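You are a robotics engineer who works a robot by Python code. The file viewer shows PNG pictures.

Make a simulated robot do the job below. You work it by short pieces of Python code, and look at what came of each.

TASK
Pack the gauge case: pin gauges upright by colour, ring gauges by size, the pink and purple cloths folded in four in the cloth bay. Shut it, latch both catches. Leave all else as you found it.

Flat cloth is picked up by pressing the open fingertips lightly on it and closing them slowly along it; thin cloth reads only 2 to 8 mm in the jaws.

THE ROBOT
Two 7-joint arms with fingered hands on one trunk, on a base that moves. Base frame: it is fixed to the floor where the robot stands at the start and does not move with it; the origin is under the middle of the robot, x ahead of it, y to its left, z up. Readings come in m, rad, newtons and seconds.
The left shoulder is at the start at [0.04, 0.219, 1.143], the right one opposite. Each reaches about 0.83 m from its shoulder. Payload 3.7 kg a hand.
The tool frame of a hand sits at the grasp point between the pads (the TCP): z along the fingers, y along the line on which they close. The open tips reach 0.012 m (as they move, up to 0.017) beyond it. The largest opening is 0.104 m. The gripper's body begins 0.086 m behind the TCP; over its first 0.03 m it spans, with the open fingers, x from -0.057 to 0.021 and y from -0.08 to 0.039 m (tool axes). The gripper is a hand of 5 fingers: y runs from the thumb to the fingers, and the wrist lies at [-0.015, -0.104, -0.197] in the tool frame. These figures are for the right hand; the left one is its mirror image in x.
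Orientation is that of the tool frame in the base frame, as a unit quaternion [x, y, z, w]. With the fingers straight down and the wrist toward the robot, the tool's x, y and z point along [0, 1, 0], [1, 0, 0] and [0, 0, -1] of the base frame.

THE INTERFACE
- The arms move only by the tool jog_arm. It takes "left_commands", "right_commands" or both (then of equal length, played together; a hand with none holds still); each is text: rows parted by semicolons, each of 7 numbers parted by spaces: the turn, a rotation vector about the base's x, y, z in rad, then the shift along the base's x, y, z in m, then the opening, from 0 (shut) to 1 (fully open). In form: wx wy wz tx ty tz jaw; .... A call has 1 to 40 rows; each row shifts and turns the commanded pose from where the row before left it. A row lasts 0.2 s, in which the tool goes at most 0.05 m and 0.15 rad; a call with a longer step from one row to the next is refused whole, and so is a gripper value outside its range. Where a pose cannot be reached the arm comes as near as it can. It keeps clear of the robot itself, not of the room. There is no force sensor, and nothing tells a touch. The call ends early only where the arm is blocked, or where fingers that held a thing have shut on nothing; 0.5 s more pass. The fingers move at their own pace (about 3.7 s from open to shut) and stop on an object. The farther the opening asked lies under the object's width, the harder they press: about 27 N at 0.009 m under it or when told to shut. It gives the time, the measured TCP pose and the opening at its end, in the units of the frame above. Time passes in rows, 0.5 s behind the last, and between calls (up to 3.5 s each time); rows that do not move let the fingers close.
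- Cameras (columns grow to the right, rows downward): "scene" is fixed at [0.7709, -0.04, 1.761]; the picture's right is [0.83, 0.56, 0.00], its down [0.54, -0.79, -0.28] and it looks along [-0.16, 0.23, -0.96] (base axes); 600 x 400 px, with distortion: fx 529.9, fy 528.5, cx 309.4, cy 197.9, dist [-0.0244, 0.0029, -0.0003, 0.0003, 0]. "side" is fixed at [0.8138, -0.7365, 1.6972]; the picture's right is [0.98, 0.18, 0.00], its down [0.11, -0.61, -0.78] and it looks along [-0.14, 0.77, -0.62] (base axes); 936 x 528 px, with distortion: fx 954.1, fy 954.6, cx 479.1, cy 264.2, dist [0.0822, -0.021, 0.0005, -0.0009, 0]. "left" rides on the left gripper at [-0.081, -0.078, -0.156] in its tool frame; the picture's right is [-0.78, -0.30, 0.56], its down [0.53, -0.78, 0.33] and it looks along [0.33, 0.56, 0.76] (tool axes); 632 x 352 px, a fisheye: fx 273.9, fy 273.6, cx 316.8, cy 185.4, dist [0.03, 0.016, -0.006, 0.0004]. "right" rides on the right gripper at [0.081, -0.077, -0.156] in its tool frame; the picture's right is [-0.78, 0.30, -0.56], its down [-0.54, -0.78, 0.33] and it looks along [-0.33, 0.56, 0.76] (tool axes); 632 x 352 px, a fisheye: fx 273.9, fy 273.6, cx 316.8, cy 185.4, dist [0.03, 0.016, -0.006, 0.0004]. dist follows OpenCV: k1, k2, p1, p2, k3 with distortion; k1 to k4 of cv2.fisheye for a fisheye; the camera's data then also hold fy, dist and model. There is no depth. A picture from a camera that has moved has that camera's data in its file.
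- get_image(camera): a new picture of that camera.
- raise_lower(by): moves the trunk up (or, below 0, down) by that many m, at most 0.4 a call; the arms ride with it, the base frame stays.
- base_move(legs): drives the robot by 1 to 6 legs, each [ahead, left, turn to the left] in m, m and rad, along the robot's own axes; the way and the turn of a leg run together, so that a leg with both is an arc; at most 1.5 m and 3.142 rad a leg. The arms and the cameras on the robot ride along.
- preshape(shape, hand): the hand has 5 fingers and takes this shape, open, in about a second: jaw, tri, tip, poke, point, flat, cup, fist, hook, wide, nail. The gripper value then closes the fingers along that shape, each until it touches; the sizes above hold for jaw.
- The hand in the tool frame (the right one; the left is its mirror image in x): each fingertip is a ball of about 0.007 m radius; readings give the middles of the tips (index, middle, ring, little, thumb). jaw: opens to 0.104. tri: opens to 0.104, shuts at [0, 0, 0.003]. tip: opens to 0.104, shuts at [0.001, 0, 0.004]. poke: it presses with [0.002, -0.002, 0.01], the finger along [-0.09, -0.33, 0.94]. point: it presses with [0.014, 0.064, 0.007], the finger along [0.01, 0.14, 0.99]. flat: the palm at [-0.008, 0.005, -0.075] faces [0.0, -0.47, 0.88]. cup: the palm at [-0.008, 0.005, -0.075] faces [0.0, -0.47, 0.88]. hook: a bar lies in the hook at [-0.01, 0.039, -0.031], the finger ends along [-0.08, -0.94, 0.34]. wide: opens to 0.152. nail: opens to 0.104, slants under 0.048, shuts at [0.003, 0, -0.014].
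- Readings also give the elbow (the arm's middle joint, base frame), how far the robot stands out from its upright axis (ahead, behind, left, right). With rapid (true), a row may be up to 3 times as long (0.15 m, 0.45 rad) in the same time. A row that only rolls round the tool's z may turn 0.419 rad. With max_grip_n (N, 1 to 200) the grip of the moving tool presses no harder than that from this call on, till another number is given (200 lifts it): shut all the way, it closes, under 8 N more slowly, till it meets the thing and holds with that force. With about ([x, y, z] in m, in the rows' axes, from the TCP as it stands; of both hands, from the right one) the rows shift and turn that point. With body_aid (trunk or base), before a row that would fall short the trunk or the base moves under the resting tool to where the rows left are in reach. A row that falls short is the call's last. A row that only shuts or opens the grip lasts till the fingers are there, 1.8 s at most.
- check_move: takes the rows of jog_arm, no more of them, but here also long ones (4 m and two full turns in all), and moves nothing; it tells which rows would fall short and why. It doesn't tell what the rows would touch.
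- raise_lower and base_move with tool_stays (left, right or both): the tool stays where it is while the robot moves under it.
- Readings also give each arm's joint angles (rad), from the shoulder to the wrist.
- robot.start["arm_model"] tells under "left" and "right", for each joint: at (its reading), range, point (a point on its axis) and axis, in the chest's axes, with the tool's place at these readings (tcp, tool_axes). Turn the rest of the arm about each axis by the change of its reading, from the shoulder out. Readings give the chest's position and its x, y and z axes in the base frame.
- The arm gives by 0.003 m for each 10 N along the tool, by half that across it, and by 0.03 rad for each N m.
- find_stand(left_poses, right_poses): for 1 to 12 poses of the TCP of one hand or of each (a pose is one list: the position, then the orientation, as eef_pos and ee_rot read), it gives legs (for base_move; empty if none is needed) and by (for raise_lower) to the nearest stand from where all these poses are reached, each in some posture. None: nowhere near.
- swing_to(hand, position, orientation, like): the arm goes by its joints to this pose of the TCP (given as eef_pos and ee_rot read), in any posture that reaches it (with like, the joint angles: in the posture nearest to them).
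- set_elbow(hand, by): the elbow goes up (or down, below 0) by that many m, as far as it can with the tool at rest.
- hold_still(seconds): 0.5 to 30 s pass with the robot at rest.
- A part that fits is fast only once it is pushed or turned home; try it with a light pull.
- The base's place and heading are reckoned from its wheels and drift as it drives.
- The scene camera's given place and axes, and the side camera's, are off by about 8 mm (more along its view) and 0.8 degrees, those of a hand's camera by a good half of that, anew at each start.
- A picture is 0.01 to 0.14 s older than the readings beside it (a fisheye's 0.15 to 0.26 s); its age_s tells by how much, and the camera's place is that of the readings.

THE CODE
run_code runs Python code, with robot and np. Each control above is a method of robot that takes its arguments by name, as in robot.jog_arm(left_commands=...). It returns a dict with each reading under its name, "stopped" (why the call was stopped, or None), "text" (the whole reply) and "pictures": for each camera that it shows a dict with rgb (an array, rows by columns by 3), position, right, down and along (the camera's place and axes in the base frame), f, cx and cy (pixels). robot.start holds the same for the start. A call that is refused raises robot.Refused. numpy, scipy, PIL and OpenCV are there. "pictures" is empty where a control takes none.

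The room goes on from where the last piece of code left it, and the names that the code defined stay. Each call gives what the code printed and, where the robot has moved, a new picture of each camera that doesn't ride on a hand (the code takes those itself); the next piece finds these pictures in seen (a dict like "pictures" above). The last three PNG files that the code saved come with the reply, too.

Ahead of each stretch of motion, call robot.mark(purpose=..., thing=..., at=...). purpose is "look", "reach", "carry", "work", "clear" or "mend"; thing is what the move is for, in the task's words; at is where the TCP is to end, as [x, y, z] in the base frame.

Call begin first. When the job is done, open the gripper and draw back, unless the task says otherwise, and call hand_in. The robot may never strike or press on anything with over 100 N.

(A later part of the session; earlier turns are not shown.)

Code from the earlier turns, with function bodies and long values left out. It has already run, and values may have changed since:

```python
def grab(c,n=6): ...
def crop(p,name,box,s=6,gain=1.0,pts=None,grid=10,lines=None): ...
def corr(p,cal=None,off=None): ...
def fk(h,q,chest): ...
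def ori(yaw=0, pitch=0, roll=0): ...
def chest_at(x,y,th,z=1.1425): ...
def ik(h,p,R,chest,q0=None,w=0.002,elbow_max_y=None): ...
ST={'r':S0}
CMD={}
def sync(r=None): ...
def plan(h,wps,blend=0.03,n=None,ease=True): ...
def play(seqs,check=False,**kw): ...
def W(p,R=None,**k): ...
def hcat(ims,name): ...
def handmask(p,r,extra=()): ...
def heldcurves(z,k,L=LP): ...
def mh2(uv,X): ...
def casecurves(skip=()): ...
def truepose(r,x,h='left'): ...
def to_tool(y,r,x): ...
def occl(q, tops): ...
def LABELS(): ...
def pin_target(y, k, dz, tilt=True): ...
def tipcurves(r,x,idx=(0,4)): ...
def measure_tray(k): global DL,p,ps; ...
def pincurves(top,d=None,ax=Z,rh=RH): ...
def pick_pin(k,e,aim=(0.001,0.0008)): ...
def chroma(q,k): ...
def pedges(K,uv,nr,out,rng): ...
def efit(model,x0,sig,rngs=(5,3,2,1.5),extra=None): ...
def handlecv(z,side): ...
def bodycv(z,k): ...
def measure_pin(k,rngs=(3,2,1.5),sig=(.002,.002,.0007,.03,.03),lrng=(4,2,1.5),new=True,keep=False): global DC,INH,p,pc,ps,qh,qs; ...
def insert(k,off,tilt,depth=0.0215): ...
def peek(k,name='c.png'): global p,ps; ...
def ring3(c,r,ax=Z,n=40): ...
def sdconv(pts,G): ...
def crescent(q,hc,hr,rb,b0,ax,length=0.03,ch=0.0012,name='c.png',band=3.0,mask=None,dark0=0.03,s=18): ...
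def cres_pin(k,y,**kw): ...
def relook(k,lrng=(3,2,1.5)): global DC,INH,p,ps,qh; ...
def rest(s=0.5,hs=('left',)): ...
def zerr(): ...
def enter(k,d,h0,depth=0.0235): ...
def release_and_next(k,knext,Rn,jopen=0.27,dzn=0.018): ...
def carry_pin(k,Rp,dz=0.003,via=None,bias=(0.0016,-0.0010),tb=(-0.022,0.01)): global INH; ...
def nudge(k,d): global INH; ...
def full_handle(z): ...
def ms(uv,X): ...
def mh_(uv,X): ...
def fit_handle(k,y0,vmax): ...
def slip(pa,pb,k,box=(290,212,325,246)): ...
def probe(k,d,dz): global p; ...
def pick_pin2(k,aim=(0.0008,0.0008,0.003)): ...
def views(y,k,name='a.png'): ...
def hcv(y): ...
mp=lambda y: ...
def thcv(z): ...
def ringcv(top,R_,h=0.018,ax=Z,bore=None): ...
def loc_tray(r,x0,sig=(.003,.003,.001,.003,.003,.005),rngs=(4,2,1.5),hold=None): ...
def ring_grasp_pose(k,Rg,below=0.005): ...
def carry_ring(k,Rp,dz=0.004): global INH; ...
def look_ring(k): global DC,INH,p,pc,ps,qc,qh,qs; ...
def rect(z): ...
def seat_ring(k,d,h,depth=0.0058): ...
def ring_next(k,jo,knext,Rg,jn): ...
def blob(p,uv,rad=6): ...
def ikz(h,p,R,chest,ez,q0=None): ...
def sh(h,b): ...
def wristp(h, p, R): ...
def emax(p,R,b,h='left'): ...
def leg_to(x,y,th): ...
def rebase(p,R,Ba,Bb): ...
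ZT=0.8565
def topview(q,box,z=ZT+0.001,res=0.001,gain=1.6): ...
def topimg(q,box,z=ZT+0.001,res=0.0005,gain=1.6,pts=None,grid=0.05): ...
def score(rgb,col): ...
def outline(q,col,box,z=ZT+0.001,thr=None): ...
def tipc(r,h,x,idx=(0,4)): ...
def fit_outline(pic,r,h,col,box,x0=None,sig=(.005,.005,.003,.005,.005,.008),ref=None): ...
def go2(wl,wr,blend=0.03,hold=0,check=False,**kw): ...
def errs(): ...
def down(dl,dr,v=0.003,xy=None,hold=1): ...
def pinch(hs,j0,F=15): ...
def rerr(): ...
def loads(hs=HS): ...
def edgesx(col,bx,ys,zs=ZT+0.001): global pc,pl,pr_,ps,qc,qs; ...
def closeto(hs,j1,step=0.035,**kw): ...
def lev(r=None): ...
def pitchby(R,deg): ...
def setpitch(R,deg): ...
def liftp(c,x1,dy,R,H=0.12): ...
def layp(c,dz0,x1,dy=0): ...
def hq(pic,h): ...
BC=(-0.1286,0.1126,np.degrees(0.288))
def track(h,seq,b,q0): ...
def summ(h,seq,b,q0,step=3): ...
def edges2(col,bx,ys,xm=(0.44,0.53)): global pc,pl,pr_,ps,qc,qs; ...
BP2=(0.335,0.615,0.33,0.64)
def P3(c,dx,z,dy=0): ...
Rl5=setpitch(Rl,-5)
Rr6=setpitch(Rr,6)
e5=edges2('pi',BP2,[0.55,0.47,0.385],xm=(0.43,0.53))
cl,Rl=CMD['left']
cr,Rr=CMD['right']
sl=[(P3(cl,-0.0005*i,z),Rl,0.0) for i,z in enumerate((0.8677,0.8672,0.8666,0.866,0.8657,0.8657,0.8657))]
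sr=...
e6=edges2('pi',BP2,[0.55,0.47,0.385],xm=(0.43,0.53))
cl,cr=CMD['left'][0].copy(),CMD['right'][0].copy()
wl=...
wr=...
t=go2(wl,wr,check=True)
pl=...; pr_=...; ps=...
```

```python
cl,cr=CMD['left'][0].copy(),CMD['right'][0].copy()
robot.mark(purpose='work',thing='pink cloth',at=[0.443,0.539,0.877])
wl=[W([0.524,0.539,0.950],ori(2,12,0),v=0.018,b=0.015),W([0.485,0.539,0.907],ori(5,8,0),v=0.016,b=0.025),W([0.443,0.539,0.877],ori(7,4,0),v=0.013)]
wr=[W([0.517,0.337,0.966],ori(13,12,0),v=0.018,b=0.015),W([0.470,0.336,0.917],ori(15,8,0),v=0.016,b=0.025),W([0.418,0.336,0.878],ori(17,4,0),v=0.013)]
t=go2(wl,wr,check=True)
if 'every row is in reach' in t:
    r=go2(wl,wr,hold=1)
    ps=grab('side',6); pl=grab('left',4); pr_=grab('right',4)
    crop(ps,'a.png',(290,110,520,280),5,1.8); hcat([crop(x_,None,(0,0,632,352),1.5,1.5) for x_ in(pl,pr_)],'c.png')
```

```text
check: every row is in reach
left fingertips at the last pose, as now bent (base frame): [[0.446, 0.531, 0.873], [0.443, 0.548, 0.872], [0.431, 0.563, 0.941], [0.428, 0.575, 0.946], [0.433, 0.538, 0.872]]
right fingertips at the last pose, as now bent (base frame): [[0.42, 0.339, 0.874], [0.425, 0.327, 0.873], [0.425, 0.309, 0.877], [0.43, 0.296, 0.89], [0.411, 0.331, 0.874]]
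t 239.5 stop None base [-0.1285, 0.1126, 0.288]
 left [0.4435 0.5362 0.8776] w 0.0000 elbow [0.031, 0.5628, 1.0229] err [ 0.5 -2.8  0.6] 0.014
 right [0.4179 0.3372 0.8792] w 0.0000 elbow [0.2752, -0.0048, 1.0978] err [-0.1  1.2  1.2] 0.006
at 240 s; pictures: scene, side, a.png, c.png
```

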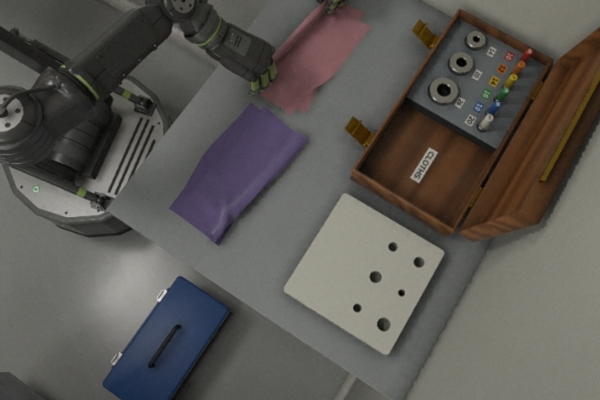

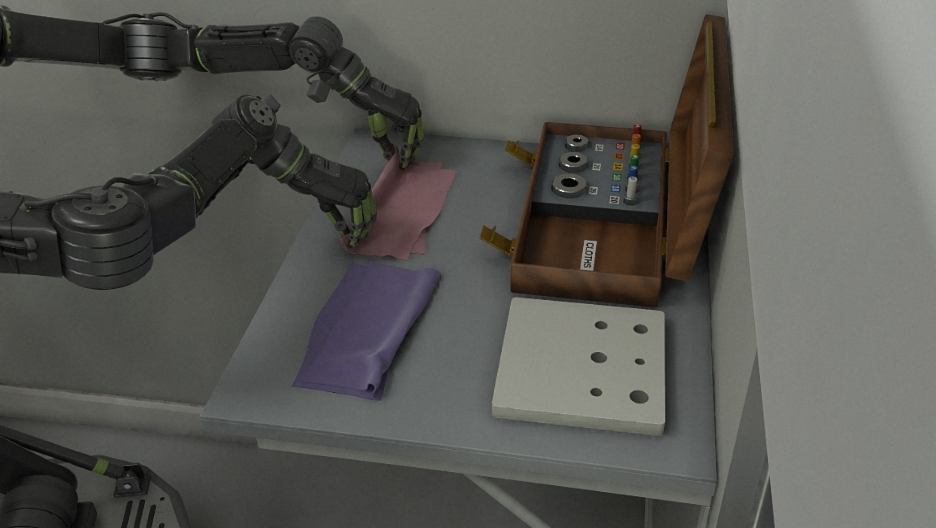

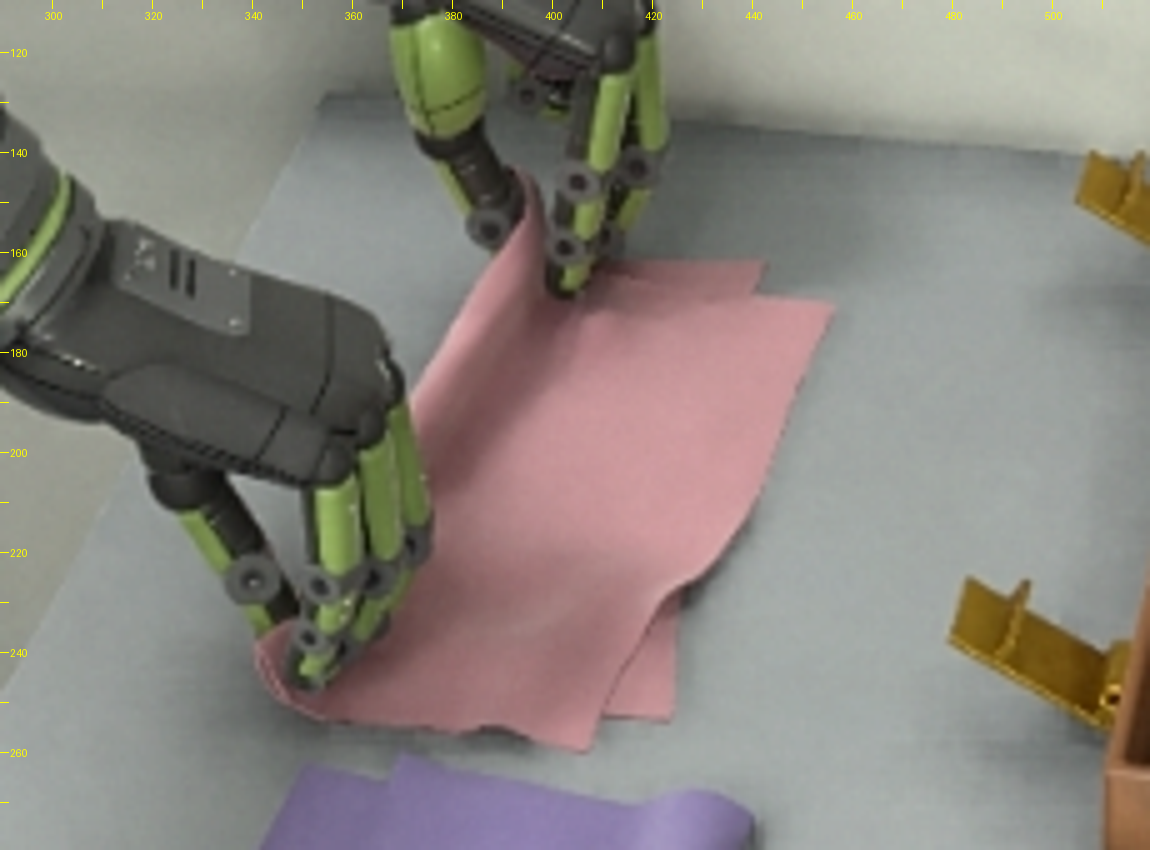

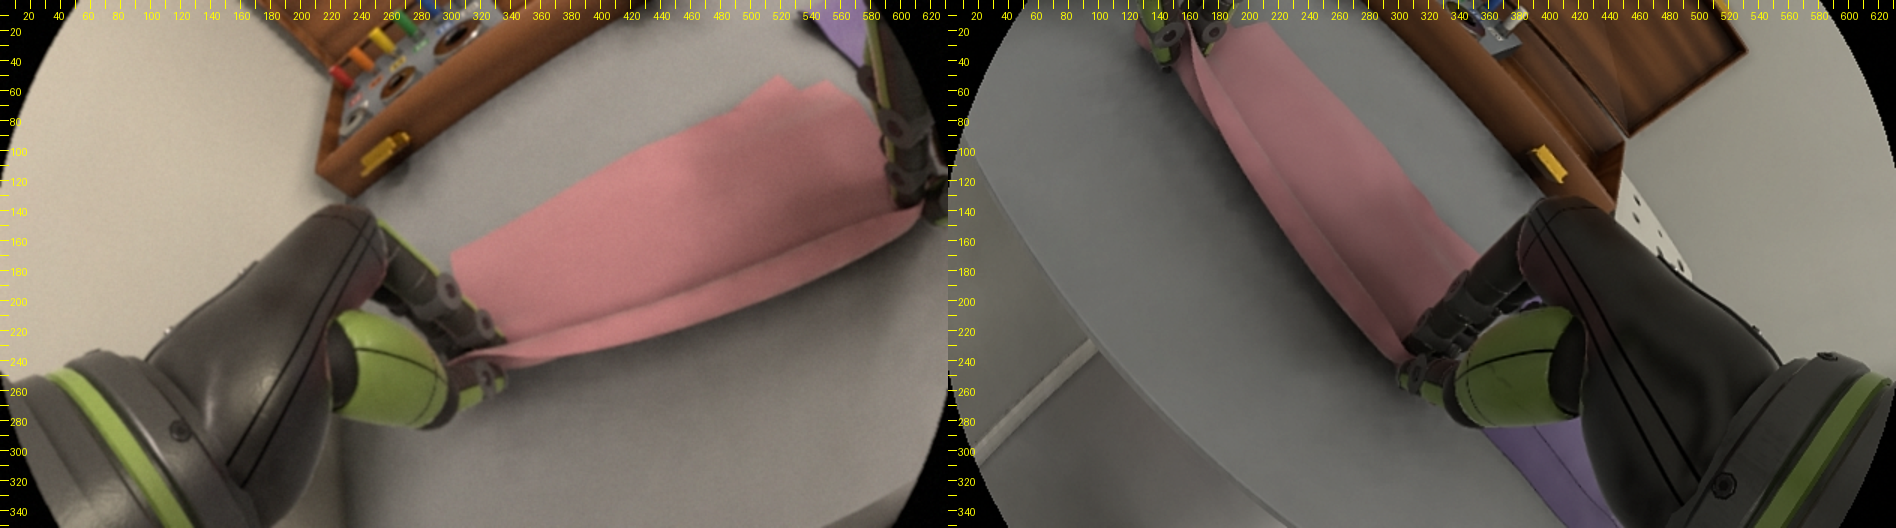

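```python
cl,cr=CMD['left'][0].copy(),CMD['right'][0].copy()
robot.mark(purpose='clear',thing='pink cloth',at=[0.42,0.537,0.95])
sq={}
for h,c_,yaw,dy in(('left',cl,7,-0.003),('right',cr,17,0.001)):
    s_=[(c_+[-0.02*t,dy*min(1,3*t),0.008*t],ori(yaw,4-12*t,0),0.55) for t in np.linspace(0,1,9)[1:]]
    s_+=[(c_+[-0.02+dx,dy,0.008+dz],ori(yaw,pp,0),0.55) for dx,dz,pp in((-0.004,0.003,-8),(-0.008,0.010,-8),(-0.010,0.025,-8),(-0.004,0.045,-6),(0.008,0.06,-3))]
    sq[h]=s_
r=play(sq)
ps=grab('side',6); pc=grab('scene',6); qs=corr(ps); qc=corr(pc); pl=grab('left',8); pr_=grab('right',8)
bx=(0.34,0.58,0.28,0.62)
hcat([topimg(hq(pl,'left'),bx,z=ZT+0.003,res=0.0004,gain=1.4),topimg(hq(pr_,'right'),bx,z=ZT+0.003,res=0.0004,gain=1.9)],'a.png')
hcat([topimg(qs,bx,z=ZT+0.003,res=0.0004,gain=1.7),topimg(qc,bx,z=ZT+0.003,res=0.0004,gain=1.5)],'b.png')
```

```text
t 242.7 stop None base [-0.1285, 0.1126, 0.288]
 left [0.431  0.5361 0.9448] w 0.0566 elbow [0.053, 0.5621, 1.062] err [ 0.   0.1 -0.2] 0.003
 right [0.405  0.3364 0.9455] w 0.0571 elbow [0.2771, 0.0021, 1.137] err [-1.  -0.6 -0.5] 0.005
at 243 s; pictures: scene, side, a.png, b.png
```

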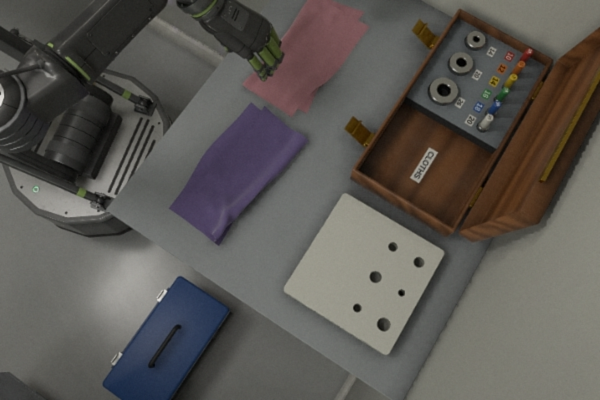

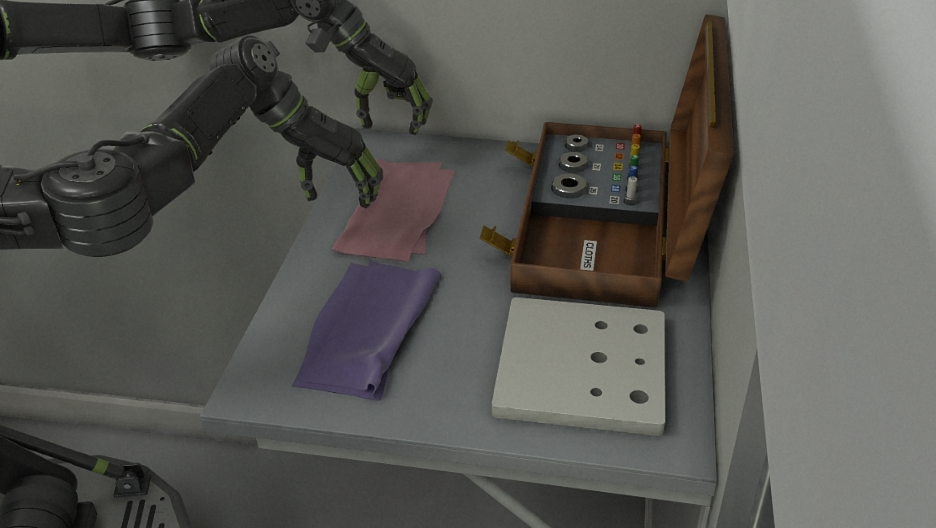

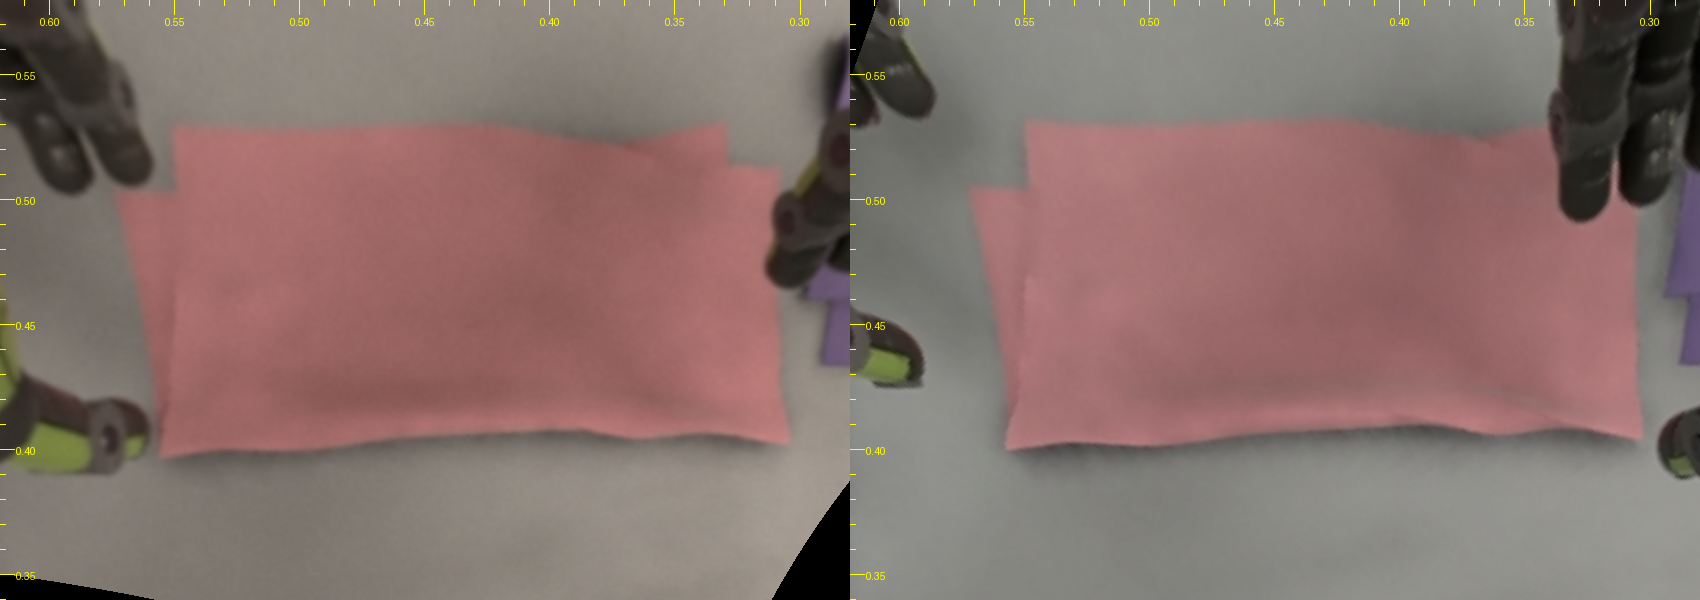

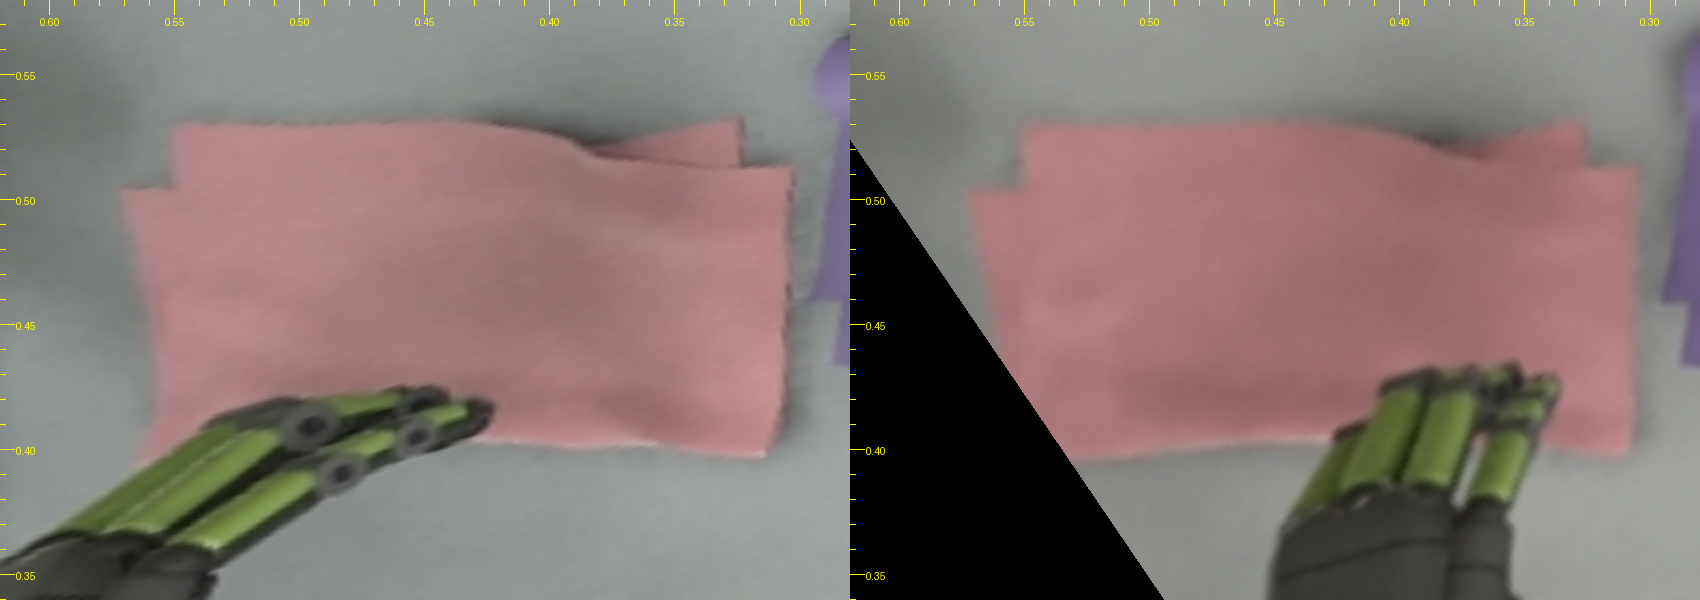

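```python
B2=(0.05,0.17,30); r=ST['r']
pL,RL=rebase([0.565,0.53,1.18],ori(5,0,0),B2,BC); print(pL)
wl=[W([0.44,0.52,1.0],v=0.035,b=0.04),W(pL,RL,v=0.04)]
wr=[W([0.505,0.165,0.95],ori(87,0,0),v=0.04,w=0.13,j=0.72)]
n=max(len(plan('left',wl)),len(plan('right',wr))); print(n)
ql=summ('left',plan('left',wl,n=n),BC,r['left_joint angles'],3); qr=summ('right',plan('right',wr,n=n),BC,r['right_joint angles'],3)
print('left elbow after drive',fk('left',ql,chest_at(*B2))[2][3].round(3))
for s_ in np.linspace(0,1,5):
    b_=tuple(np.array(BC)*(1-s_)+s_*np.array(B2)); qr,e_,J=ik('right',wr[0]['p'],wr[0]['R'],chest_at(*b_),q0=qr)
print(qr.round(2),J[3].round(3))
sv=dict(CMD); CMD['right']=(wr[0]['p'],wr[0]['R'])
wp=[W([0.505,0.165,0.869],b=0.001),W([0.505,0.165,1.0],b=0.03),W([0.665,0.36,1.0],ori(5,8,0),b=0.01),W([0.785,0.36,0.89],ori(3,12,0),b=0.001),W([0.805,0.36,0.90],ori(3,20,0),b=0.001),W([0.75,0.36,0.98],b=0.03),W([0.465,0.435,0.95],ori(90),b=0.01),W([0.465,0.435,0.869],b=0.001)]
q3=summ('right',plan('right',wp),B2,qr,4)
CMD['right']=(np.array([0.805,0.36,0.98]),ori(3,20,0))
q4=ik('right',*CMD['right'],chest_at(*B2),q0=qr)[0]
wp=[W([0.905,0.38,1.115],ori(12,45,0),b=0.001),W([0.73,0.38,1.06],ori(12,45,0),b=0.03),W([0.655,0.38,0.915],ori(12,45,0),b=0.001),W([0.62,0.338,0.90],ori(5,50,0),b=0.001),W([0.62,0.577,0.90],ori(25,50,0),b=0.001)]
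summ('right',plan('right',wp),B2,q4,3)
CMD.update(sv)
```

```text
[0.4562 0.3424 1.18  ]
11
   left [0.433 0.532 0.958] [ 1.26  0.55 -0.88  1.15  0.94 -1.34  0.25] e 0.0000 elb [0.06  0.556 1.07 ] 0.534 0.578
   left [0.443 0.487 1.033] [ 1.4   0.46 -0.87  1.14  0.97 -1.47  0.27] e 0.0000 elb [0.085 0.538 1.107] 0.535 0.56
   left [0.449 0.42  1.102] [ 1.53  0.34 -0.87  1.11  1.   -1.56  0.27] e 0.0000 elb [0.111 0.507 1.145] 0.54 0.53
   left [0.455 0.353 1.169] [ 1.69  0.18 -0.86  0.97  1.04 -1.61  0.23] e 0.0000 elb [0.132 0.461 1.193] 0.559 0.483
   left [0.456 0.342 1.18 ] [ 1.71  0.15 -0.86  0.94  1.04 -1.61  0.22] e 0.0000 elb [0.134 0.452 1.202] 0.563 0.473
   right [0.411 0.328 0.946] [ 1.54  0.1  -1.51  1.28 -2.15  1.36 -1.99] e 0.0000 elb [ 0.277 -0.008  1.136] 0.514 0.223
   right [0.441 0.277 0.947] [ 1.51  0.32 -1.46  1.36 -2.    1.14 -2.48] e 0.0000 elb [ 0.287 -0.078  1.127] 0.5 0.209
   right [0.47  0.225 0.949] [ 1.7   0.48 -1.77  1.37 -1.57  0.82 -2.95] e 0.0223 elb [ 0.283 -0.128  1.176] 0.516 0.176
   right [0.5   0.174 0.95 ] [ 2.03  0.5  -2.35  1.59 -1.57  0.31 -2.95] e 0.1076 elb [ 0.26  -0.148  1.256] 0.557 0.117
   right [0.505 0.165 0.95 ] [ 2.1   0.45 -2.52  1.62 -1.57  0.14 -2.95] e 0.1193 elb [ 0.253 -0.138  1.277] 0.565 0.103
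left elbow after drive [0.226 0.562 1.202]
[ 2.39  1.17 -2.52  2.29 -1.67  0.65 -2.95] [ 0.425 -0.199  1.231]
   right [0.505 0.165 0.93 ] [ 2.32  1.17 -2.52  2.28 -1.72  0.61 -2.95] e 0.0460 elb [ 0.43  -0.196  1.223] 0.329 0.286
   right [0.505 0.165 0.967] [ 2.45  1.17 -2.52  2.3  -1.62  0.68 -2.95] e 0.0531 elb [ 0.421 -0.201  1.237] 0.329 0.286
   right [0.549 0.219 1.   ] [ 1.88  1.15 -1.76  2.09 -1.68  0.96 -2.74] e 0.0000 elb [ 0.456 -0.175  1.184] 0.343 0.301
   right [0.602 0.283 1.   ] [ 1.84  0.86 -1.77  1.93 -2.04  1.13 -2.07] e 0.0000 elb [ 0.492 -0.091  1.199] 0.382 0.313
   right [0.655 0.347 1.   ] [ 1.8   0.51 -1.78  1.56 -2.15  1.37 -1.66] e 0.0000 elb [0.503 0.019 1.205] 0.461 0.313
   right [0.759 0.36  0.914] [ 1.6   0.34 -1.85  1.05 -2.27  1.12 -1.69] e 0.0000 elb [0.501 0.075 1.147] 0.548 0.283
   right [0.761 0.36  0.963] [ 1.68  0.37 -1.88  1.19 -2.4   1.19 -1.56] e 0.0000 elb [0.502 0.065 1.17 ] 0.528 0.296
   right [0.672 0.381 0.972] [ 1.76  0.51 -1.87  1.55 -2.32  1.08 -1.78] e 0.0000 elb [0.506 0.021 1.191] 0.464 0.312
   right [0.585 0.403 0.963] [ 1.79  0.55 -1.87  1.69 -2.1   0.87 -2.15] e 0.0000 elb [0.505 0.008 1.198] 0.435 0.316
   right [0.496 0.427 0.953] [ 1.76  0.49 -1.82  1.7  -1.71  0.77 -2.71] e 0.0000 elb [0.505 0.026 1.194] 0.434 0.317
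   right [0.465 0.435 0.869] [ 1.6   0.42 -1.86  1.64 -1.72  0.66 -2.89] e 0.0000 elb [0.506 0.049 1.145] 0.446 0.317
   right [0.465 0.435 0.869] [ 1.6   0.42 -1.86  1.64 -1.72  0.66 -2.89] e 0.0000 elb [0.506 0.049 1.145] 0.446 0.317
   right [0.816 0.362 0.996] [ 1.87  0.2  -2.37  0.92 -2.01  0.85 -1.56] e 0.0000 elb [0.48  0.108 1.223] 0.564 0.27
   right [0.885 0.376 1.088] [ 1.85  0.15 -2.42  0.65 -2.21  0.62 -1.53] e 0.0000 elb [0.475 0.123 1.216] 0.591 0.235
   right [0.827 0.38  1.091] [ 2.    0.24 -2.44  1.13 -2.55  0.85 -1.15] e 0.0000 elb [0.474 0.089 1.259] 0.537 0.285
   right [0.723 0.38  1.045] [ 2.06  0.24 -2.43  1.57 -2.64  1.21 -0.94] e 0.0000 elb [0.468 0.084 1.276] 0.46 0.315
   right [0.669 0.38  0.943] [ 1.87  0.16 -2.47  1.65 -2.74  1.43 -0.75] e 0.0000 elb [0.476 0.119 1.22 ] 0.443 0.317
   right [0.62  0.367 0.9  ] [ 1.72  0.05 -2.48  1.69 -2.74  1.73 -0.63] e 0.0000 elb [0.468 0.152 1.176] 0.435 0.317
   right [0.62  0.481 0.9  ] [ 1.66 -0.12 -2.45  1.34 -2.78  1.47 -0.75] e 0.0000 elb [0.438 0.199 1.156] 0.502 0.316
   right [0.62  0.577 0.9  ] [ 1.54 -0.28 -2.45  0.92 -2.81  1.17 -0.85] e 0.0000 elb [0.402 0.236 1.121] 0.563 0.311
   right [0.62  0.577 0.9  ] [ 1.54 -0.28 -2.45  0.92 -2.81  1.17 -0.85] e 0.0000 elb [0.402 0.236 1.121] 0.563 0.311
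at 243 s; pictures: none, as the robot has not moved
```

```python
r=ST['r']; q0=np.array(r['right_joint angles']); print(q0)
Pt,Rt=np.array([0.505,0.165,0.97]),ori(87,0,0)
q1,e_,J=ik('right',Pt,Rt,chest_at(*BC),q0=[1.3,0.6,-1.0,1.0,1.2,-0.9,-0.3]); print(q1.round(2),e_,J[3].round(3))
for t in np.linspace(0,1,11):
    P,R,J=fk('right',q0*(1-t)+q1*t,chest_at(*BC))
    pts=P+np.array([[0.081,-0.077,-0.156],[0,0.06,0.01],[0,-0.06,0.01],[-0.058,0.04,-0.05]])@R.T
    print(round(t,1),'tcp',P.round(3),'cam',pts[0].round(3),'minz',pts[1:,2].min().round(3),'maxy',pts[:,1].max().round(3))
qr=q1
for s_ in np.linspace(0,1,5):
    b_=tuple(np.array(BC)*(1-s_)+s_*np.array(B2)); qr,e_,J=ik('right',Pt,Rt,chest_at(*b_),q0=qr)
sv=dict(CMD); CMD['right']=(Pt,Rt)
wp=[W([0.505,0.165,0.869],b=0.001),W([0.505,0.165,1.0],b=0.03),W([0.665,0.36,1.0],ori(5,8,0),b=0.01),W([0.785,0.36,0.89],ori(3,12,0),b=0.001),W([0.805,0.36,0.90],ori(3,20,0),b=0.001),W([0.75,0.36,0.98],b=0.03),W([0.465,0.435,0.95],ori(90),b=0.01),W([0.465,0.435,0.869],b=0.001),W([0.465,0.435,1.0],b=0.03),W([0.665,0.36,1.0],ori(5,8,0),b=0.01),W([0.805,0.36,0.90],ori(3,20,0),b=0.001),W([0.80,0.36,1.0],b=0.001),
 W([0.905,0.38,1.115],ori(12,45,0),b=0.001),W([0.73,0.38,1.06],ori(12,45,0),b=0.03),W([0.655,0.38,0.915],ori(12,45,0),b=0.001),W([0.62,0.338,0.90],ori(5,50,0),b=0.001),W([0.62,0.577,0.90],ori(25,50,0),b=0.001)]
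q3=summ('right',plan('right',wp),B2,qr,4)
CMD.update(sv)
```

```text
[ 1.552  0.075 -1.515  1.288 -2.161  1.407 -1.906]
[ 1.36  0.39 -0.96  0.92  1.55 -1.41 -0.81] 4.961577518354067e-05 [ 0.283 -0.105  1.094]
0.0 tcp [0.402 0.332 0.95 ] cam [0.312 0.389 1.11 ] minz 0.937 maxy 0.389
0.1 tcp [0.349 0.394 0.97 ] cam [0.332 0.383 1.161] minz 0.944 maxy 0.417
0.2 tcp [0.326 0.443 1.044] cam [0.378 0.357 1.208] minz 1.0 maxy 0.473
0.3 tcp [0.355 0.46  1.143] cam [0.44  0.311 1.23 ] minz 1.066 maxy 0.497
0.4 tcp [0.435 0.435 1.225] cam [0.5   0.255 1.217] minz 1.144 maxy 0.479
0.5 tcp [0.539 0.374 1.256] cam [0.537 0.2   1.175] minz 1.201 maxy 0.423
0.6 tcp [0.629 0.296 1.223] cam [0.541 0.159 1.122] minz 1.198 maxy 0.349
0.7 tcp [0.674 0.227 1.142] cam [0.516 0.136 1.08 ] minz 1.122 maxy 0.287
0.8 tcp [0.659 0.184 1.049] cam [0.477 0.125 1.066] minz 1.032 maxy 0.24
0.9 tcp [0.594 0.168 0.983] cam [0.44  0.115 1.085] minz 0.969 maxy 0.226
1.0 tcp [0.505 0.165 0.97 ] cam [0.42  0.092 1.126] minz 0.96 maxy 0.225
   right [0.505 0.165 0.95 ] [ 0.94  1.27 -0.84  2.14  1.62 -1.14 -0.22] e 0.0000 elb [ 0.423 -0.213  1.091] 0.329 0.286
   right [0.505 0.165 0.948] [ 0.93  1.27 -0.84  2.14  1.62 -1.13 -0.22] e 0.0000 elb [ 0.423 -0.214  1.09 ] 0.329 0.286
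   right [0.543 0.211 1.   ] [ 1.13  1.09 -0.85  2.1   1.36 -1.3   0.25] e 0.0000 elb [ 0.46  -0.163  1.086] 0.341 0.299
   right [0.595 0.275 1.   ] [ 1.22  0.81 -0.96  1.96  0.92 -1.49  0.76] e 0.0000 elb [ 0.492 -0.08   1.074] 0.375 0.312
   right [0.648 0.34  1.   ] [ 1.31  0.49 -1.07  1.62  0.6  -1.68  1.12] e 0.0000 elb [0.503 0.023 1.079] 0.45 0.314
   right [0.746 0.36  0.926] [ 1.28  0.34 -1.16  1.12  0.42 -1.38  1.17] e 0.0000 elb [0.491 0.07  1.063] 0.538 0.29
   right [0.772 0.36  0.948] [ 1.29  0.35 -1.2   1.13  0.29 -1.32  1.24] e 0.0000 elb [0.493 0.068 1.067] 0.537 0.29
   right [0.682 0.378 0.973] [ 1.29  0.48 -1.18  1.52  0.49 -1.37  1.03] e 0.0000 elb [0.5   0.027 1.071] 0.47 0.311
   right [0.595 0.401 0.964] [ 1.28  0.52 -1.18  1.68  0.78 -1.26  0.71] e 0.0000 elb [0.501 0.012 1.07 ] 0.436 0.316
   right [0.506 0.424 0.954] [ 1.29  0.47 -1.18  1.7   1.1  -1.21  0.32] e 0.0000 elb [0.5   0.029 1.07 ] 0.433 0.317
   right [0.465 0.435 0.873] [ 1.16  0.42 -1.25  1.64  1.14 -1.09  0.1 ] e 0.0000 elb [0.486 0.04  1.03 ] 0.446 0.317
   right [0.482 0.429 0.998] [ 1.38  0.42 -1.14  1.68  1.26 -1.3   0.24] e 0.0000 elb [0.502 0.047 1.094] 0.438 0.317
   right [0.544 0.405 1.   ] [ 1.38  0.49 -1.16  1.72  0.98 -1.38  0.67] e 0.0000 elb [0.505 0.027 1.097] 0.429 0.317
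   right [0.608 0.381 1.   ] [ 1.39  0.47 -1.19  1.65  0.76 -1.53  1.03] e 0.0000 elb [0.505 0.031 1.1  ] 0.445 0.316
   right [0.678 0.36  0.99 ] [ 1.4   0.41 -1.23  1.43  0.58 -1.63  1.28] e 0.0000 elb [0.503 0.052 1.1  ] 0.488 0.311
   right [0.805 0.36  0.904] [ 1.31  0.29 -1.33  0.89  0.34 -1.11  1.29] e 0.0000 elb [0.489 0.086 1.069] 0.568 0.266
   right [0.841 0.368 1.045] [ 1.5   0.3  -1.3   0.86  0.35 -1.07  1.16] e 0.0000 elb [0.497 0.087 1.127] 0.571 0.262
   right [0.844 0.38  1.096] [ 1.5   0.38 -1.35  1.03  0.1  -0.98  1.31] e 0.0000 elb [0.503 0.063 1.126] 0.551 0.276
   right [0.71  0.38  1.022] [ 1.33  0.48 -1.41  1.61 -0.06 -1.43  1.5 ] e 0.0000 elb [0.502 0.028 1.077] 0.453 0.316
   right [0.632 0.352 0.905] [ 1.08  0.45 -1.57  1.73 -0.37 -1.7   1.71] e 0.0000 elb [0.477 0.026 1.006] 0.427 0.317
   right [0.62  0.479 0.9  ] [ 1.12  0.15 -1.59  1.35 -0.38 -1.47  1.74] e 0.0000 elb [0.453 0.117 1.006] 0.501 0.316
   right [0.62  0.577 0.9  ] [ 1.16 -0.1  -1.6   0.92 -0.38 -1.16  1.8 ] e 0.0000 elb [0.416 0.187 1.019] 0.563 0.311
at 243 s; pictures: none, as the robot has not moved
```

```python
B2=(0.03,0.10,-17); r=ST['r']
wl=[W([0.52,0.25,0.96],ori(-20,0,0),v=0.04,j=0.72)]; wr=[W([0.42,0.03,0.98],ori(10,0,0),v=0.04)]
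ql=summ('left',plan('left',wl),BC,r['left_joint angles'],10)
for s_ in np.linspace(0,1,7):
    b_=tuple(np.array(BC)*(1-s_)+s_*np.array(B2)); ql,e_,J=ik('left',wl[0]['p'],wl[0]['R'],chest_at(*b_),q0=ql)
print(ql.round(2),J[3].round(3))
sv=dict(CMD); CMD['left']=(wl[0]['p'],wl[0]['R'])
wp=[W([0.505,0.165,0.92],ori(-92),b=0.01),W([0.505,0.165,0.869],b=0.001),W([0.505,0.165,1.0],b=0.03),W([0.665,0.36,1.0],ori(0,5,0),b=0.01),W([0.785,0.36,0.89],ori(0,8,0),b=0.001),W([0.805,0.36,0.90],ori(0,20,0),b=0.001),W([0.75,0.36,0.98],ori(0,5,0),b=0.03)]
q3=summ('left',plan('left',wp),B2,ql,3)
CMD['left']=(wp[-1]['p'],wp[-1]['R'])
for yw in(90,-90):
    print('yaw',yw)
    wp=[W([0.465,0.435,0.95],ori(yw),b=0.01),W([0.465,0.435,0.869],b=0.001),W([0.465,0.435,1.0],b=0.03),W([0.665,0.36,1.0],ori(0,5,0),b=0.01)]
    summ('left',plan('left',wp),B2,q3,3)
CMD.update(sv)
```

```text
left [0.437 0.517 0.946] [ 1.23  0.53 -0.88  1.16  0.94 -1.32  0.25] e 0.0000 elb [0.062 0.551 1.063] 0.532 0.575
   left [0.52 0.25 0.96] [ 1.38 -0.05 -0.97  0.74  0.96 -1.17  0.03] e 0.0000 elb [0.154 0.389 1.096] 0.583 0.408
[ 0.83  1.25 -0.67  2.26  1.04 -1.4   0.82] [0.305 0.555 1.079]
   left [0.519 0.246 0.958] [ 0.82  1.25 -0.67  2.25  1.06 -1.36  0.76] e 0.0000 elb [0.304 0.556 1.079] 0.3 0.566
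   left [0.515 0.222 0.947] [ 0.8   1.23 -0.68  2.17  1.23 -1.22  0.37] e 0.0000 elb [0.308 0.551 1.072] 0.321 0.562
   left [0.511 0.198 0.935] [ 0.82  1.14 -0.7   2.06  1.43 -1.2  -0.07] e 0.0000 elb [0.323 0.535 1.057] 0.35 0.549
   left [0.507 0.174 0.924] [ 0.86  1.02 -0.73  1.92  1.58 -1.29 -0.46] e 0.0000 elb [0.345 0.507 1.039] 0.383 0.526
   left [0.505 0.165 0.894] [ 0.83  0.96 -0.77  1.85  1.6  -1.3  -0.63] e 0.0000 elb [0.349 0.495 1.024] 0.399 0.513
   left [0.513 0.175 0.996] [ 1.05  0.97 -0.7   1.85  1.7  -1.48 -0.48] e 0.0000 elb [0.369 0.49  1.062] 0.4 0.52
   left [0.546 0.215 1.   ] [ 1.    1.1  -0.66  1.88  1.59 -1.36 -0.25] e 0.0000 elb [0.344 0.522 1.073] 0.392 0.544
   left [0.581 0.258 1.   ] [ 0.96  1.2  -0.65  1.88  1.44 -1.27  0.01] e 0.0000 elb [0.323 0.543 1.084] 0.392 0.559
   left [0.616 0.301 1.   ] [ 0.95  1.24 -0.65  1.86  1.24 -1.26  0.31] e 0.0000 elb [0.315 0.551 1.089] 0.398 0.564
   left [0.651 0.343 1.   ] [ 0.97  1.22 -0.67  1.79  1.03 -1.33  0.59] e 0.0000 elb [0.32  0.546 1.087] 0.414 0.56
   left [0.72 0.36 0.95] [ 0.96  1.07 -0.73  1.52  0.85 -1.21  0.6 ] e 0.0000 elb [0.347 0.515 1.062] 0.471 0.532
   left [0.793 0.36  0.894] [ 0.96  0.89 -0.77  1.18  0.72 -0.9   0.52] e 0.0000 elb [0.372 0.473 1.035] 0.529 0.491
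   left [0.761 0.36  0.964] [ 1.06  0.96 -0.73  1.32  0.82 -1.18  0.49] e 0.0000 elb [0.372 0.487 1.063] 0.507 0.509
   left [0.75 0.36 0.98] [ 1.11  0.96 -0.73  1.33  0.86 -1.27  0.47] e 0.0000 elb [0.375 0.487 1.071] 0.506 0.509
yaw 90
   left [0.739 0.363 0.979] [ 1.08  0.99 -0.73  1.39  0.83 -1.31  0.57] e 0.0000 elb [0.369 0.494 1.07 ] 0.494 0.516
   left [0.674 0.38  0.972] [ 0.98  1.1  -0.71  1.7   0.71 -1.57  1.05] e 0.0000 elb [0.342 0.522 1.069] 0.434 0.54
   left [0.61  0.397 0.965] [ 0.9   1.16 -0.69  1.9   0.68 -1.86  1.45] e 0.0000 elb [0.326 0.537 1.07 ] 0.388 0.552
   left [0.548 0.413 0.959] [ 1.37  1.32 -1.32  2.04  0.94 -1.96  1.98] e 0.0001 elb [0.31  0.559 1.13 ] 0.355 0.56
   left [0.484 0.43  0.952] [ 2.22  1.34 -2.28  2.14  1.25 -1.96  2.46] e 0.0000 elb [0.293 0.567 1.186] 0.329 0.571
   left [0.465 0.435 0.874] [ 2.13  1.3  -2.49  2.13  1.21 -1.76  2.68] e 0.0000 elb [0.305 0.56  1.183] 0.33 0.573
   left [0.47  0.433 0.99 ] [ 2.52  1.26 -2.52  2.11  1.43 -1.96  2.53] e 0.0126 elb [0.29  0.561 1.222] 0.33 0.572
   left [0.509 0.418 1.   ] [ 2.56  1.25 -2.52  2.13  1.27 -1.85  2.21] e 0.0000 elb [0.287 0.561 1.226] 0.332 0.568
   left [0.554 0.402 1.   ] [ 2.54  1.24 -2.52  2.08  1.15 -1.63  1.89] e 0.0000 elb [0.29  0.559 1.227] 0.343 0.567
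   left [0.598 0.385 1.   ] [ 2.51  1.24 -2.51  2.    1.09 -1.36  1.56] e 0.0000 elb [0.293 0.558 1.225] 0.365 0.566
   left [0.643 0.368 1.   ] [ 2.44  1.22 -2.49  1.85  1.15 -1.05  1.18] e 0.0000 elb [0.301 0.553 1.226] 0.401 0.562
   left [0.665 0.36  1.   ] [ 2.4   1.19 -2.48  1.74  1.25 -0.9   0.94] e 0.0000 elb [0.309 0.546 1.228] 0.424 0.557
yaw -90
   left [0.739 0.363 0.979] [ 1.08  1.   -0.71  1.37  0.92 -1.26  0.42] e 0.0000 elb [0.366 0.498 1.071] 0.498 0.52
   left [0.674 0.38  0.972] [ 0.9   1.23 -0.64  1.55  1.29 -1.14  0.06] e 0.0000 elb [0.313 0.551 1.084] 0.465 0.563
   left [0.61  0.397 0.965] [ 0.73  1.45 -0.6   1.63  1.72 -1.06 -0.4 ] e 0.0000 elb [0.265 0.585 1.118] 0.448 0.588
   left [0.548 0.413 0.959] [ 0.66  1.64 -0.68  1.67  2.12 -1.07 -0.9 ] e 0.0000 elb [0.229 0.599 1.16 ] 0.439 0.601
   left [0.484 0.43  0.952] [ 0.68  1.76 -0.81  1.72  2.34 -1.21 -1.33] e 0.0000 elb [0.204 0.604 1.188] 0.429 0.608
   left [0.465 0.435 0.874] [ 0.61  1.72 -0.98  1.71  2.35 -1.09 -1.56] e 0.0000 elb [0.213 0.603 1.176] 0.431 0.608
   left [0.47  0.433 0.99 ] [ 0.7   1.78 -0.72  1.71  2.36 -1.37 -1.35] e 0.0000 elb [0.199 0.604 1.194] 0.431 0.608
   left [0.509 0.418 1.   ] [ 0.67  1.77 -0.66  1.74  2.27 -1.16 -1.01] e 0.0000 elb [0.202 0.603 1.194] 0.424 0.607
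   left [0.554 0.402 1.   ] [ 0.61  1.7  -0.55  1.78  2.   -0.99 -0.53] e 0.0000 elb [0.218 0.601 1.179] 0.414 0.603
   left [0.598 0.385 1.   ] [ 0.66  1.52 -0.47  1.81  1.53 -1.06  0.04] e 0.0000 elb [0.251 0.592 1.133] 0.408 0.594
   left [0.643 0.368 1.   ] [ 0.83  1.27 -0.52  1.79  1.09 -1.29  0.49] e 0.0000 elb [0.301 0.559 1.087] 0.414 0.573
   left [0.665 0.36  1.   ] [ 0.91  1.16 -0.57  1.74  0.91 -1.41  0.65] e 0.0000 elb [0.327 0.537 1.073] 0.424 0.557
at 243 s; pictures: none, as the robot has not moved
```

```python
B2=(-0.005,0.055,-15); r=ST['r']
wl=[W([0.495,0.425,0.95],ori(-12,0,0),v=0.03,j=0.72)]; wr=[W([0.43,0.10,0.98],ori(17,0,0),v=0.04)]
ql=summ('left',plan('left',wl),BC,r['left_joint angles'],10)
for s_ in np.linspace(0,1,7):
    b_=tuple(np.array(BC)*(1-s_)+s_*np.array(B2)); ql,e_,J=ik('left',wl[0]['p'],wl[0]['R'],chest_at(*b_),q0=ql); print(J[3].round(3),emax(wl[0]['p'],wl[0]['R'],b_))
print('right after',rebase(wr[0]['p'],wr[0]['R'],BC,B2)[0])
sv=dict(CMD); CMD['left']=(wl[0]['p'],wl[0]['R'])
wp=[W([0.455,0.4345,0.91],ori(-86),b=0.01),W([0.455,0.4345,0.869],b=0.001),W([0.455,0.4345,1.0],b=0.03),W([0.665,0.36,1.0],ori(0,5,0),b=0.01),W([0.785,0.36,0.89],ori(0,8,0),b=0.001),W([0.805,0.36,0.90],ori(0,20,0),b=0.001),W([0.75,0.36,0.98],ori(0,5,0),b=0.03),W([0.505,0.165,0.92],ori(-92),b=0.01),W([0.505,0.165,0.869],b=0.001)]
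q3=summ('left',plan('left',wp),B2,ql,3)
CMD.update(sv); print(leg_to(*B2))
```

```text
left [0.437 0.525 0.946] [ 1.24  0.54 -0.88  1.14  0.95 -1.31  0.22] e 0.0000 elb [0.061 0.552 1.064] 0.535 0.575
   left [0.495 0.425 0.95 ] [ 1.31  0.29 -0.9   0.91  1.02 -1.21 -0.05] e 0.0000 elb [0.113 0.491 1.076] 0.566 0.513
[0.113 0.491 1.076] (np.float64(0.566), np.float64(0.513))
[0.122 0.519 1.058] (np.float64(0.528), np.float64(0.546))
[0.131 0.54  1.05 ] (np.float64(0.492), np.float64(0.566))
[0.135 0.558 1.054] (np.float64(0.457), np.float64(0.579))
[0.134 0.574 1.078] (np.float64(0.424), np.float64(0.584))
[0.128 0.581 1.137] (np.float64(0.395), np.float64(0.582))
[0.127 0.567 1.2  ] (np.float64(0.37), np.float64(0.573))
right after [ 0.4647 -0.2476  0.98  ]
   left [0.493 0.425 0.948] [ 0.81  1.85 -0.97  1.96  1.57 -0.74  0.21] e 0.0000 elb [0.126 0.567 1.2  ] 0.374 0.573
   left [0.482 0.428 0.937] [ 0.91  1.82 -1.09  1.84  1.96 -0.78 -0.47] e 0.0000 elb [0.126 0.569 1.189] 0.402 0.573
   left [0.471 0.431 0.926] [ 0.97  1.76 -1.15  1.7   2.19 -0.96 -0.97] e 0.0000 elb [0.139 0.568 1.174] 0.432 0.571
   left [0.46  0.433 0.915] [ 0.99  1.68 -1.16  1.57  2.27 -1.2  -1.34] e 0.0000 elb [0.162 0.565 1.158] 0.46 0.567
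   left [0.455 0.434 0.891] [ 0.97  1.62 -1.18  1.5   2.28 -1.28 -1.53] e 0.0000 elb [0.176 0.562 1.148] 0.473 0.563
   left [0.466 0.431 0.995] [ 1.12  1.61 -0.99  1.49  2.2  -1.52 -1.27] e 0.0000 elb [0.178 0.561 1.151] 0.475 0.562
   left [0.512 0.414 1.   ] [ 1.13  1.58 -0.97  1.53  2.08 -1.3  -0.92] e 0.0000 elb [0.186 0.558 1.148] 0.468 0.559
   left [0.561 0.397 1.   ] [ 1.15  1.51 -0.97  1.57  1.83 -1.12 -0.48] e 0.0000 elb [0.206 0.551 1.139] 0.46 0.553
   left [0.61  0.379 1.   ] [ 1.2   1.39 -0.98  1.58  1.47 -1.08  0.04] e 0.0000 elb [0.238 0.536 1.127] 0.458 0.539
   left [0.66  0.362 1.   ] [ 1.26  1.21 -1.02  1.52  1.1  -1.18  0.51] e 0.0000 elb [0.283 0.505 1.115] 0.471 0.512
   left [0.743 0.36  0.928] [ 1.22  0.96 -1.06  1.09  1.02 -0.95  0.4 ] e 0.0000 elb [0.333 0.45  1.087] 0.542 0.458
   left [0.802 0.36  0.899] [ 1.17  0.83 -1.05  0.84  0.93 -0.62  0.36] e 0.0000 elb [0.351 0.416 1.064] 0.573 0.424
   left [0.742 0.352 0.975] [ 1.33  0.94 -1.04  1.06  1.08 -1.08  0.29] e 0.0000 elb [0.343 0.442 1.105] 0.547 0.451
   left [0.689 0.311 0.965] [ 1.23  1.05 -1.01  1.3   1.3  -1.07  0.03] e 0.0000 elb [0.317 0.472 1.097] 0.511 0.48
   left [0.635 0.268 0.952] [ 1.16  1.11 -0.98  1.46  1.51 -1.09 -0.25] e 0.0000 elb [0.302 0.485 1.092] 0.483 0.493
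   left [0.581 0.225 0.939] [ 1.11  1.11 -0.97  1.57  1.67 -1.15 -0.51] e 0.0000 elb [0.3   0.486 1.085] 0.461 0.494
   left [0.527 0.183 0.925] [ 1.09  1.06 -0.98  1.65  1.77 -1.24 -0.73] e 0.0000 elb [0.307 0.475 1.075] 0.443 0.484
   left [0.505 0.165 0.869] [ 0.99  1.02 -1.02  1.65  1.76 -1.19 -0.88] e 0.0000 elb [0.308 0.467 1.053] 0.443 0.474
   left [0.505 0.165 0.869] [ 0.99  1.02 -1.02  1.65  1.76 -1.19 -0.88] e 0.0000 elb [0.308 0.467 1.053] 0.443 0.474
[0.1243, -0.06, -0.5498]
at 243 s; pictures: none, as the robot has not moved
```

```python
B2=(-0.003,0.04,-15)
wl=[W([0.52,0.395,0.955],ori(-12,0,0),v=0.03,j=0.72)]; wr=[W([0.43,0.10,0.98],ori(17,0,0),v=0.04)]
print([emax(wl[0]['p'],wl[0]['R'],tuple(np.array(BC)*(1-s_)+s_*np.array(B2)))[1] for s_ in np.linspace(0,1,7)])
t=go2(wl,wr,check=True)
if 'every row is in reach' in t:
    robot.mark(purpose='reach',thing='pink cloth',at=[0.455,0.44,0.87])
    r=go2(wl,wr)
    if r['stopped'] is None:
        r=robot.base_move(legs=[leg_to(*B2)],tool_stays='left'); ST['r']=r; sync(); print(r['text'])
        ps=grab('side',8); pc=grab('scene',6); qs=corr(ps); qc=corr(pc); pl=grab('left',6)
        crop(pl,'c.png',(0,0,632,352),2,1.3)
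```

```text
[np.float64(0.473), np.float64(0.515), np.float64(0.539), np.float64(0.554), np.float64(0.561), np.float64(0.561), np.float64(0.553)]
check: every row is in reach
left fingertips at the last pose, as now bent (base frame): [[0.554, 0.38, 0.95], [0.557, 0.397, 0.95], [0.519, 0.421, 1.009], [0.52, 0.432, 1.016], [0.484, 0.403, 0.951]]
right fingertips at the last pose, as now bent (base frame): [[0.462, 0.116, 0.976], [0.467, 0.099, 0.976], [0.472, 0.083, 0.98], [0.479, 0.07, 0.992], [0.394, 0.089, 0.977]]
t 245.5 stop None base [-0.1286, 0.1126, 0.288]
 left [0.5208 0.3953 0.9545] w 0.0739 elbow [0.133, 0.4601, 1.091] err [ 0.8  0.3 -0.5] 0.008
 right [0.43   0.099  0.9797] w 0.0571 elbow [0.2559, -0.2279, 1.1441] err [ 0.  -1.  -0.3] 0.005
time: 250.9
left_eef_pos: [0.5188, 0.3897, 0.954]
left_ee_rot: [0.78, 0.626, -0.001, 0.001]
left_width: 0.074
left_shape: tri
left_fingertips: [[-0.0081, 0.045, 0.0042], [0.0082, 0.044, 0.0039], [0.0253, -0.0074, -0.0546], [0.0368, -0.0081, -0.0615], [-0.0004, -0.0446, 0.003]]
left_joint angles: [0.653, 1.772, -0.756, 1.936, 1.463, -0.812, 0.379]
left_elbow: [0.1529, 0.5472, 1.1918]
right_eef_pos: [0.4602, -0.2677, 0.98]
right_ee_rot: [0.792, 0.61, -0.002, 0.0]
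right_width: 0.0571
right_shape: jaw
right_fingertips: [[0.0064, 0.0352, 0.0044], [-0.0105, 0.035, 0.0045], [-0.0284, 0.0364, -0.0002], [-0.0431, 0.0377, -0.0116], [0.0003, -0.0372, 0.0035]]
right_joint angles: [1.56, 0.81, -1.442, 1.89, -2.108, 1.379, -2.049]
right_elbow: [0.1398, -0.454, 1.143]
trunk travel left (down, up): [-0.38, 0.091]
robot x, y, heading: [-0.0082, 0.0395, -0.263]
stands out: [0.6, 0.36, 0.6, 0.5]
chest position: [-0.0062, 0.0392, 1.1427]
chest axes: [[0.9643, -0.2646, -0.0013], [0.2646, 0.9643, -0.0011], [0.0016, 0.0007, 1.0]]
at 251 s; pictures: scene, side, c.png
```

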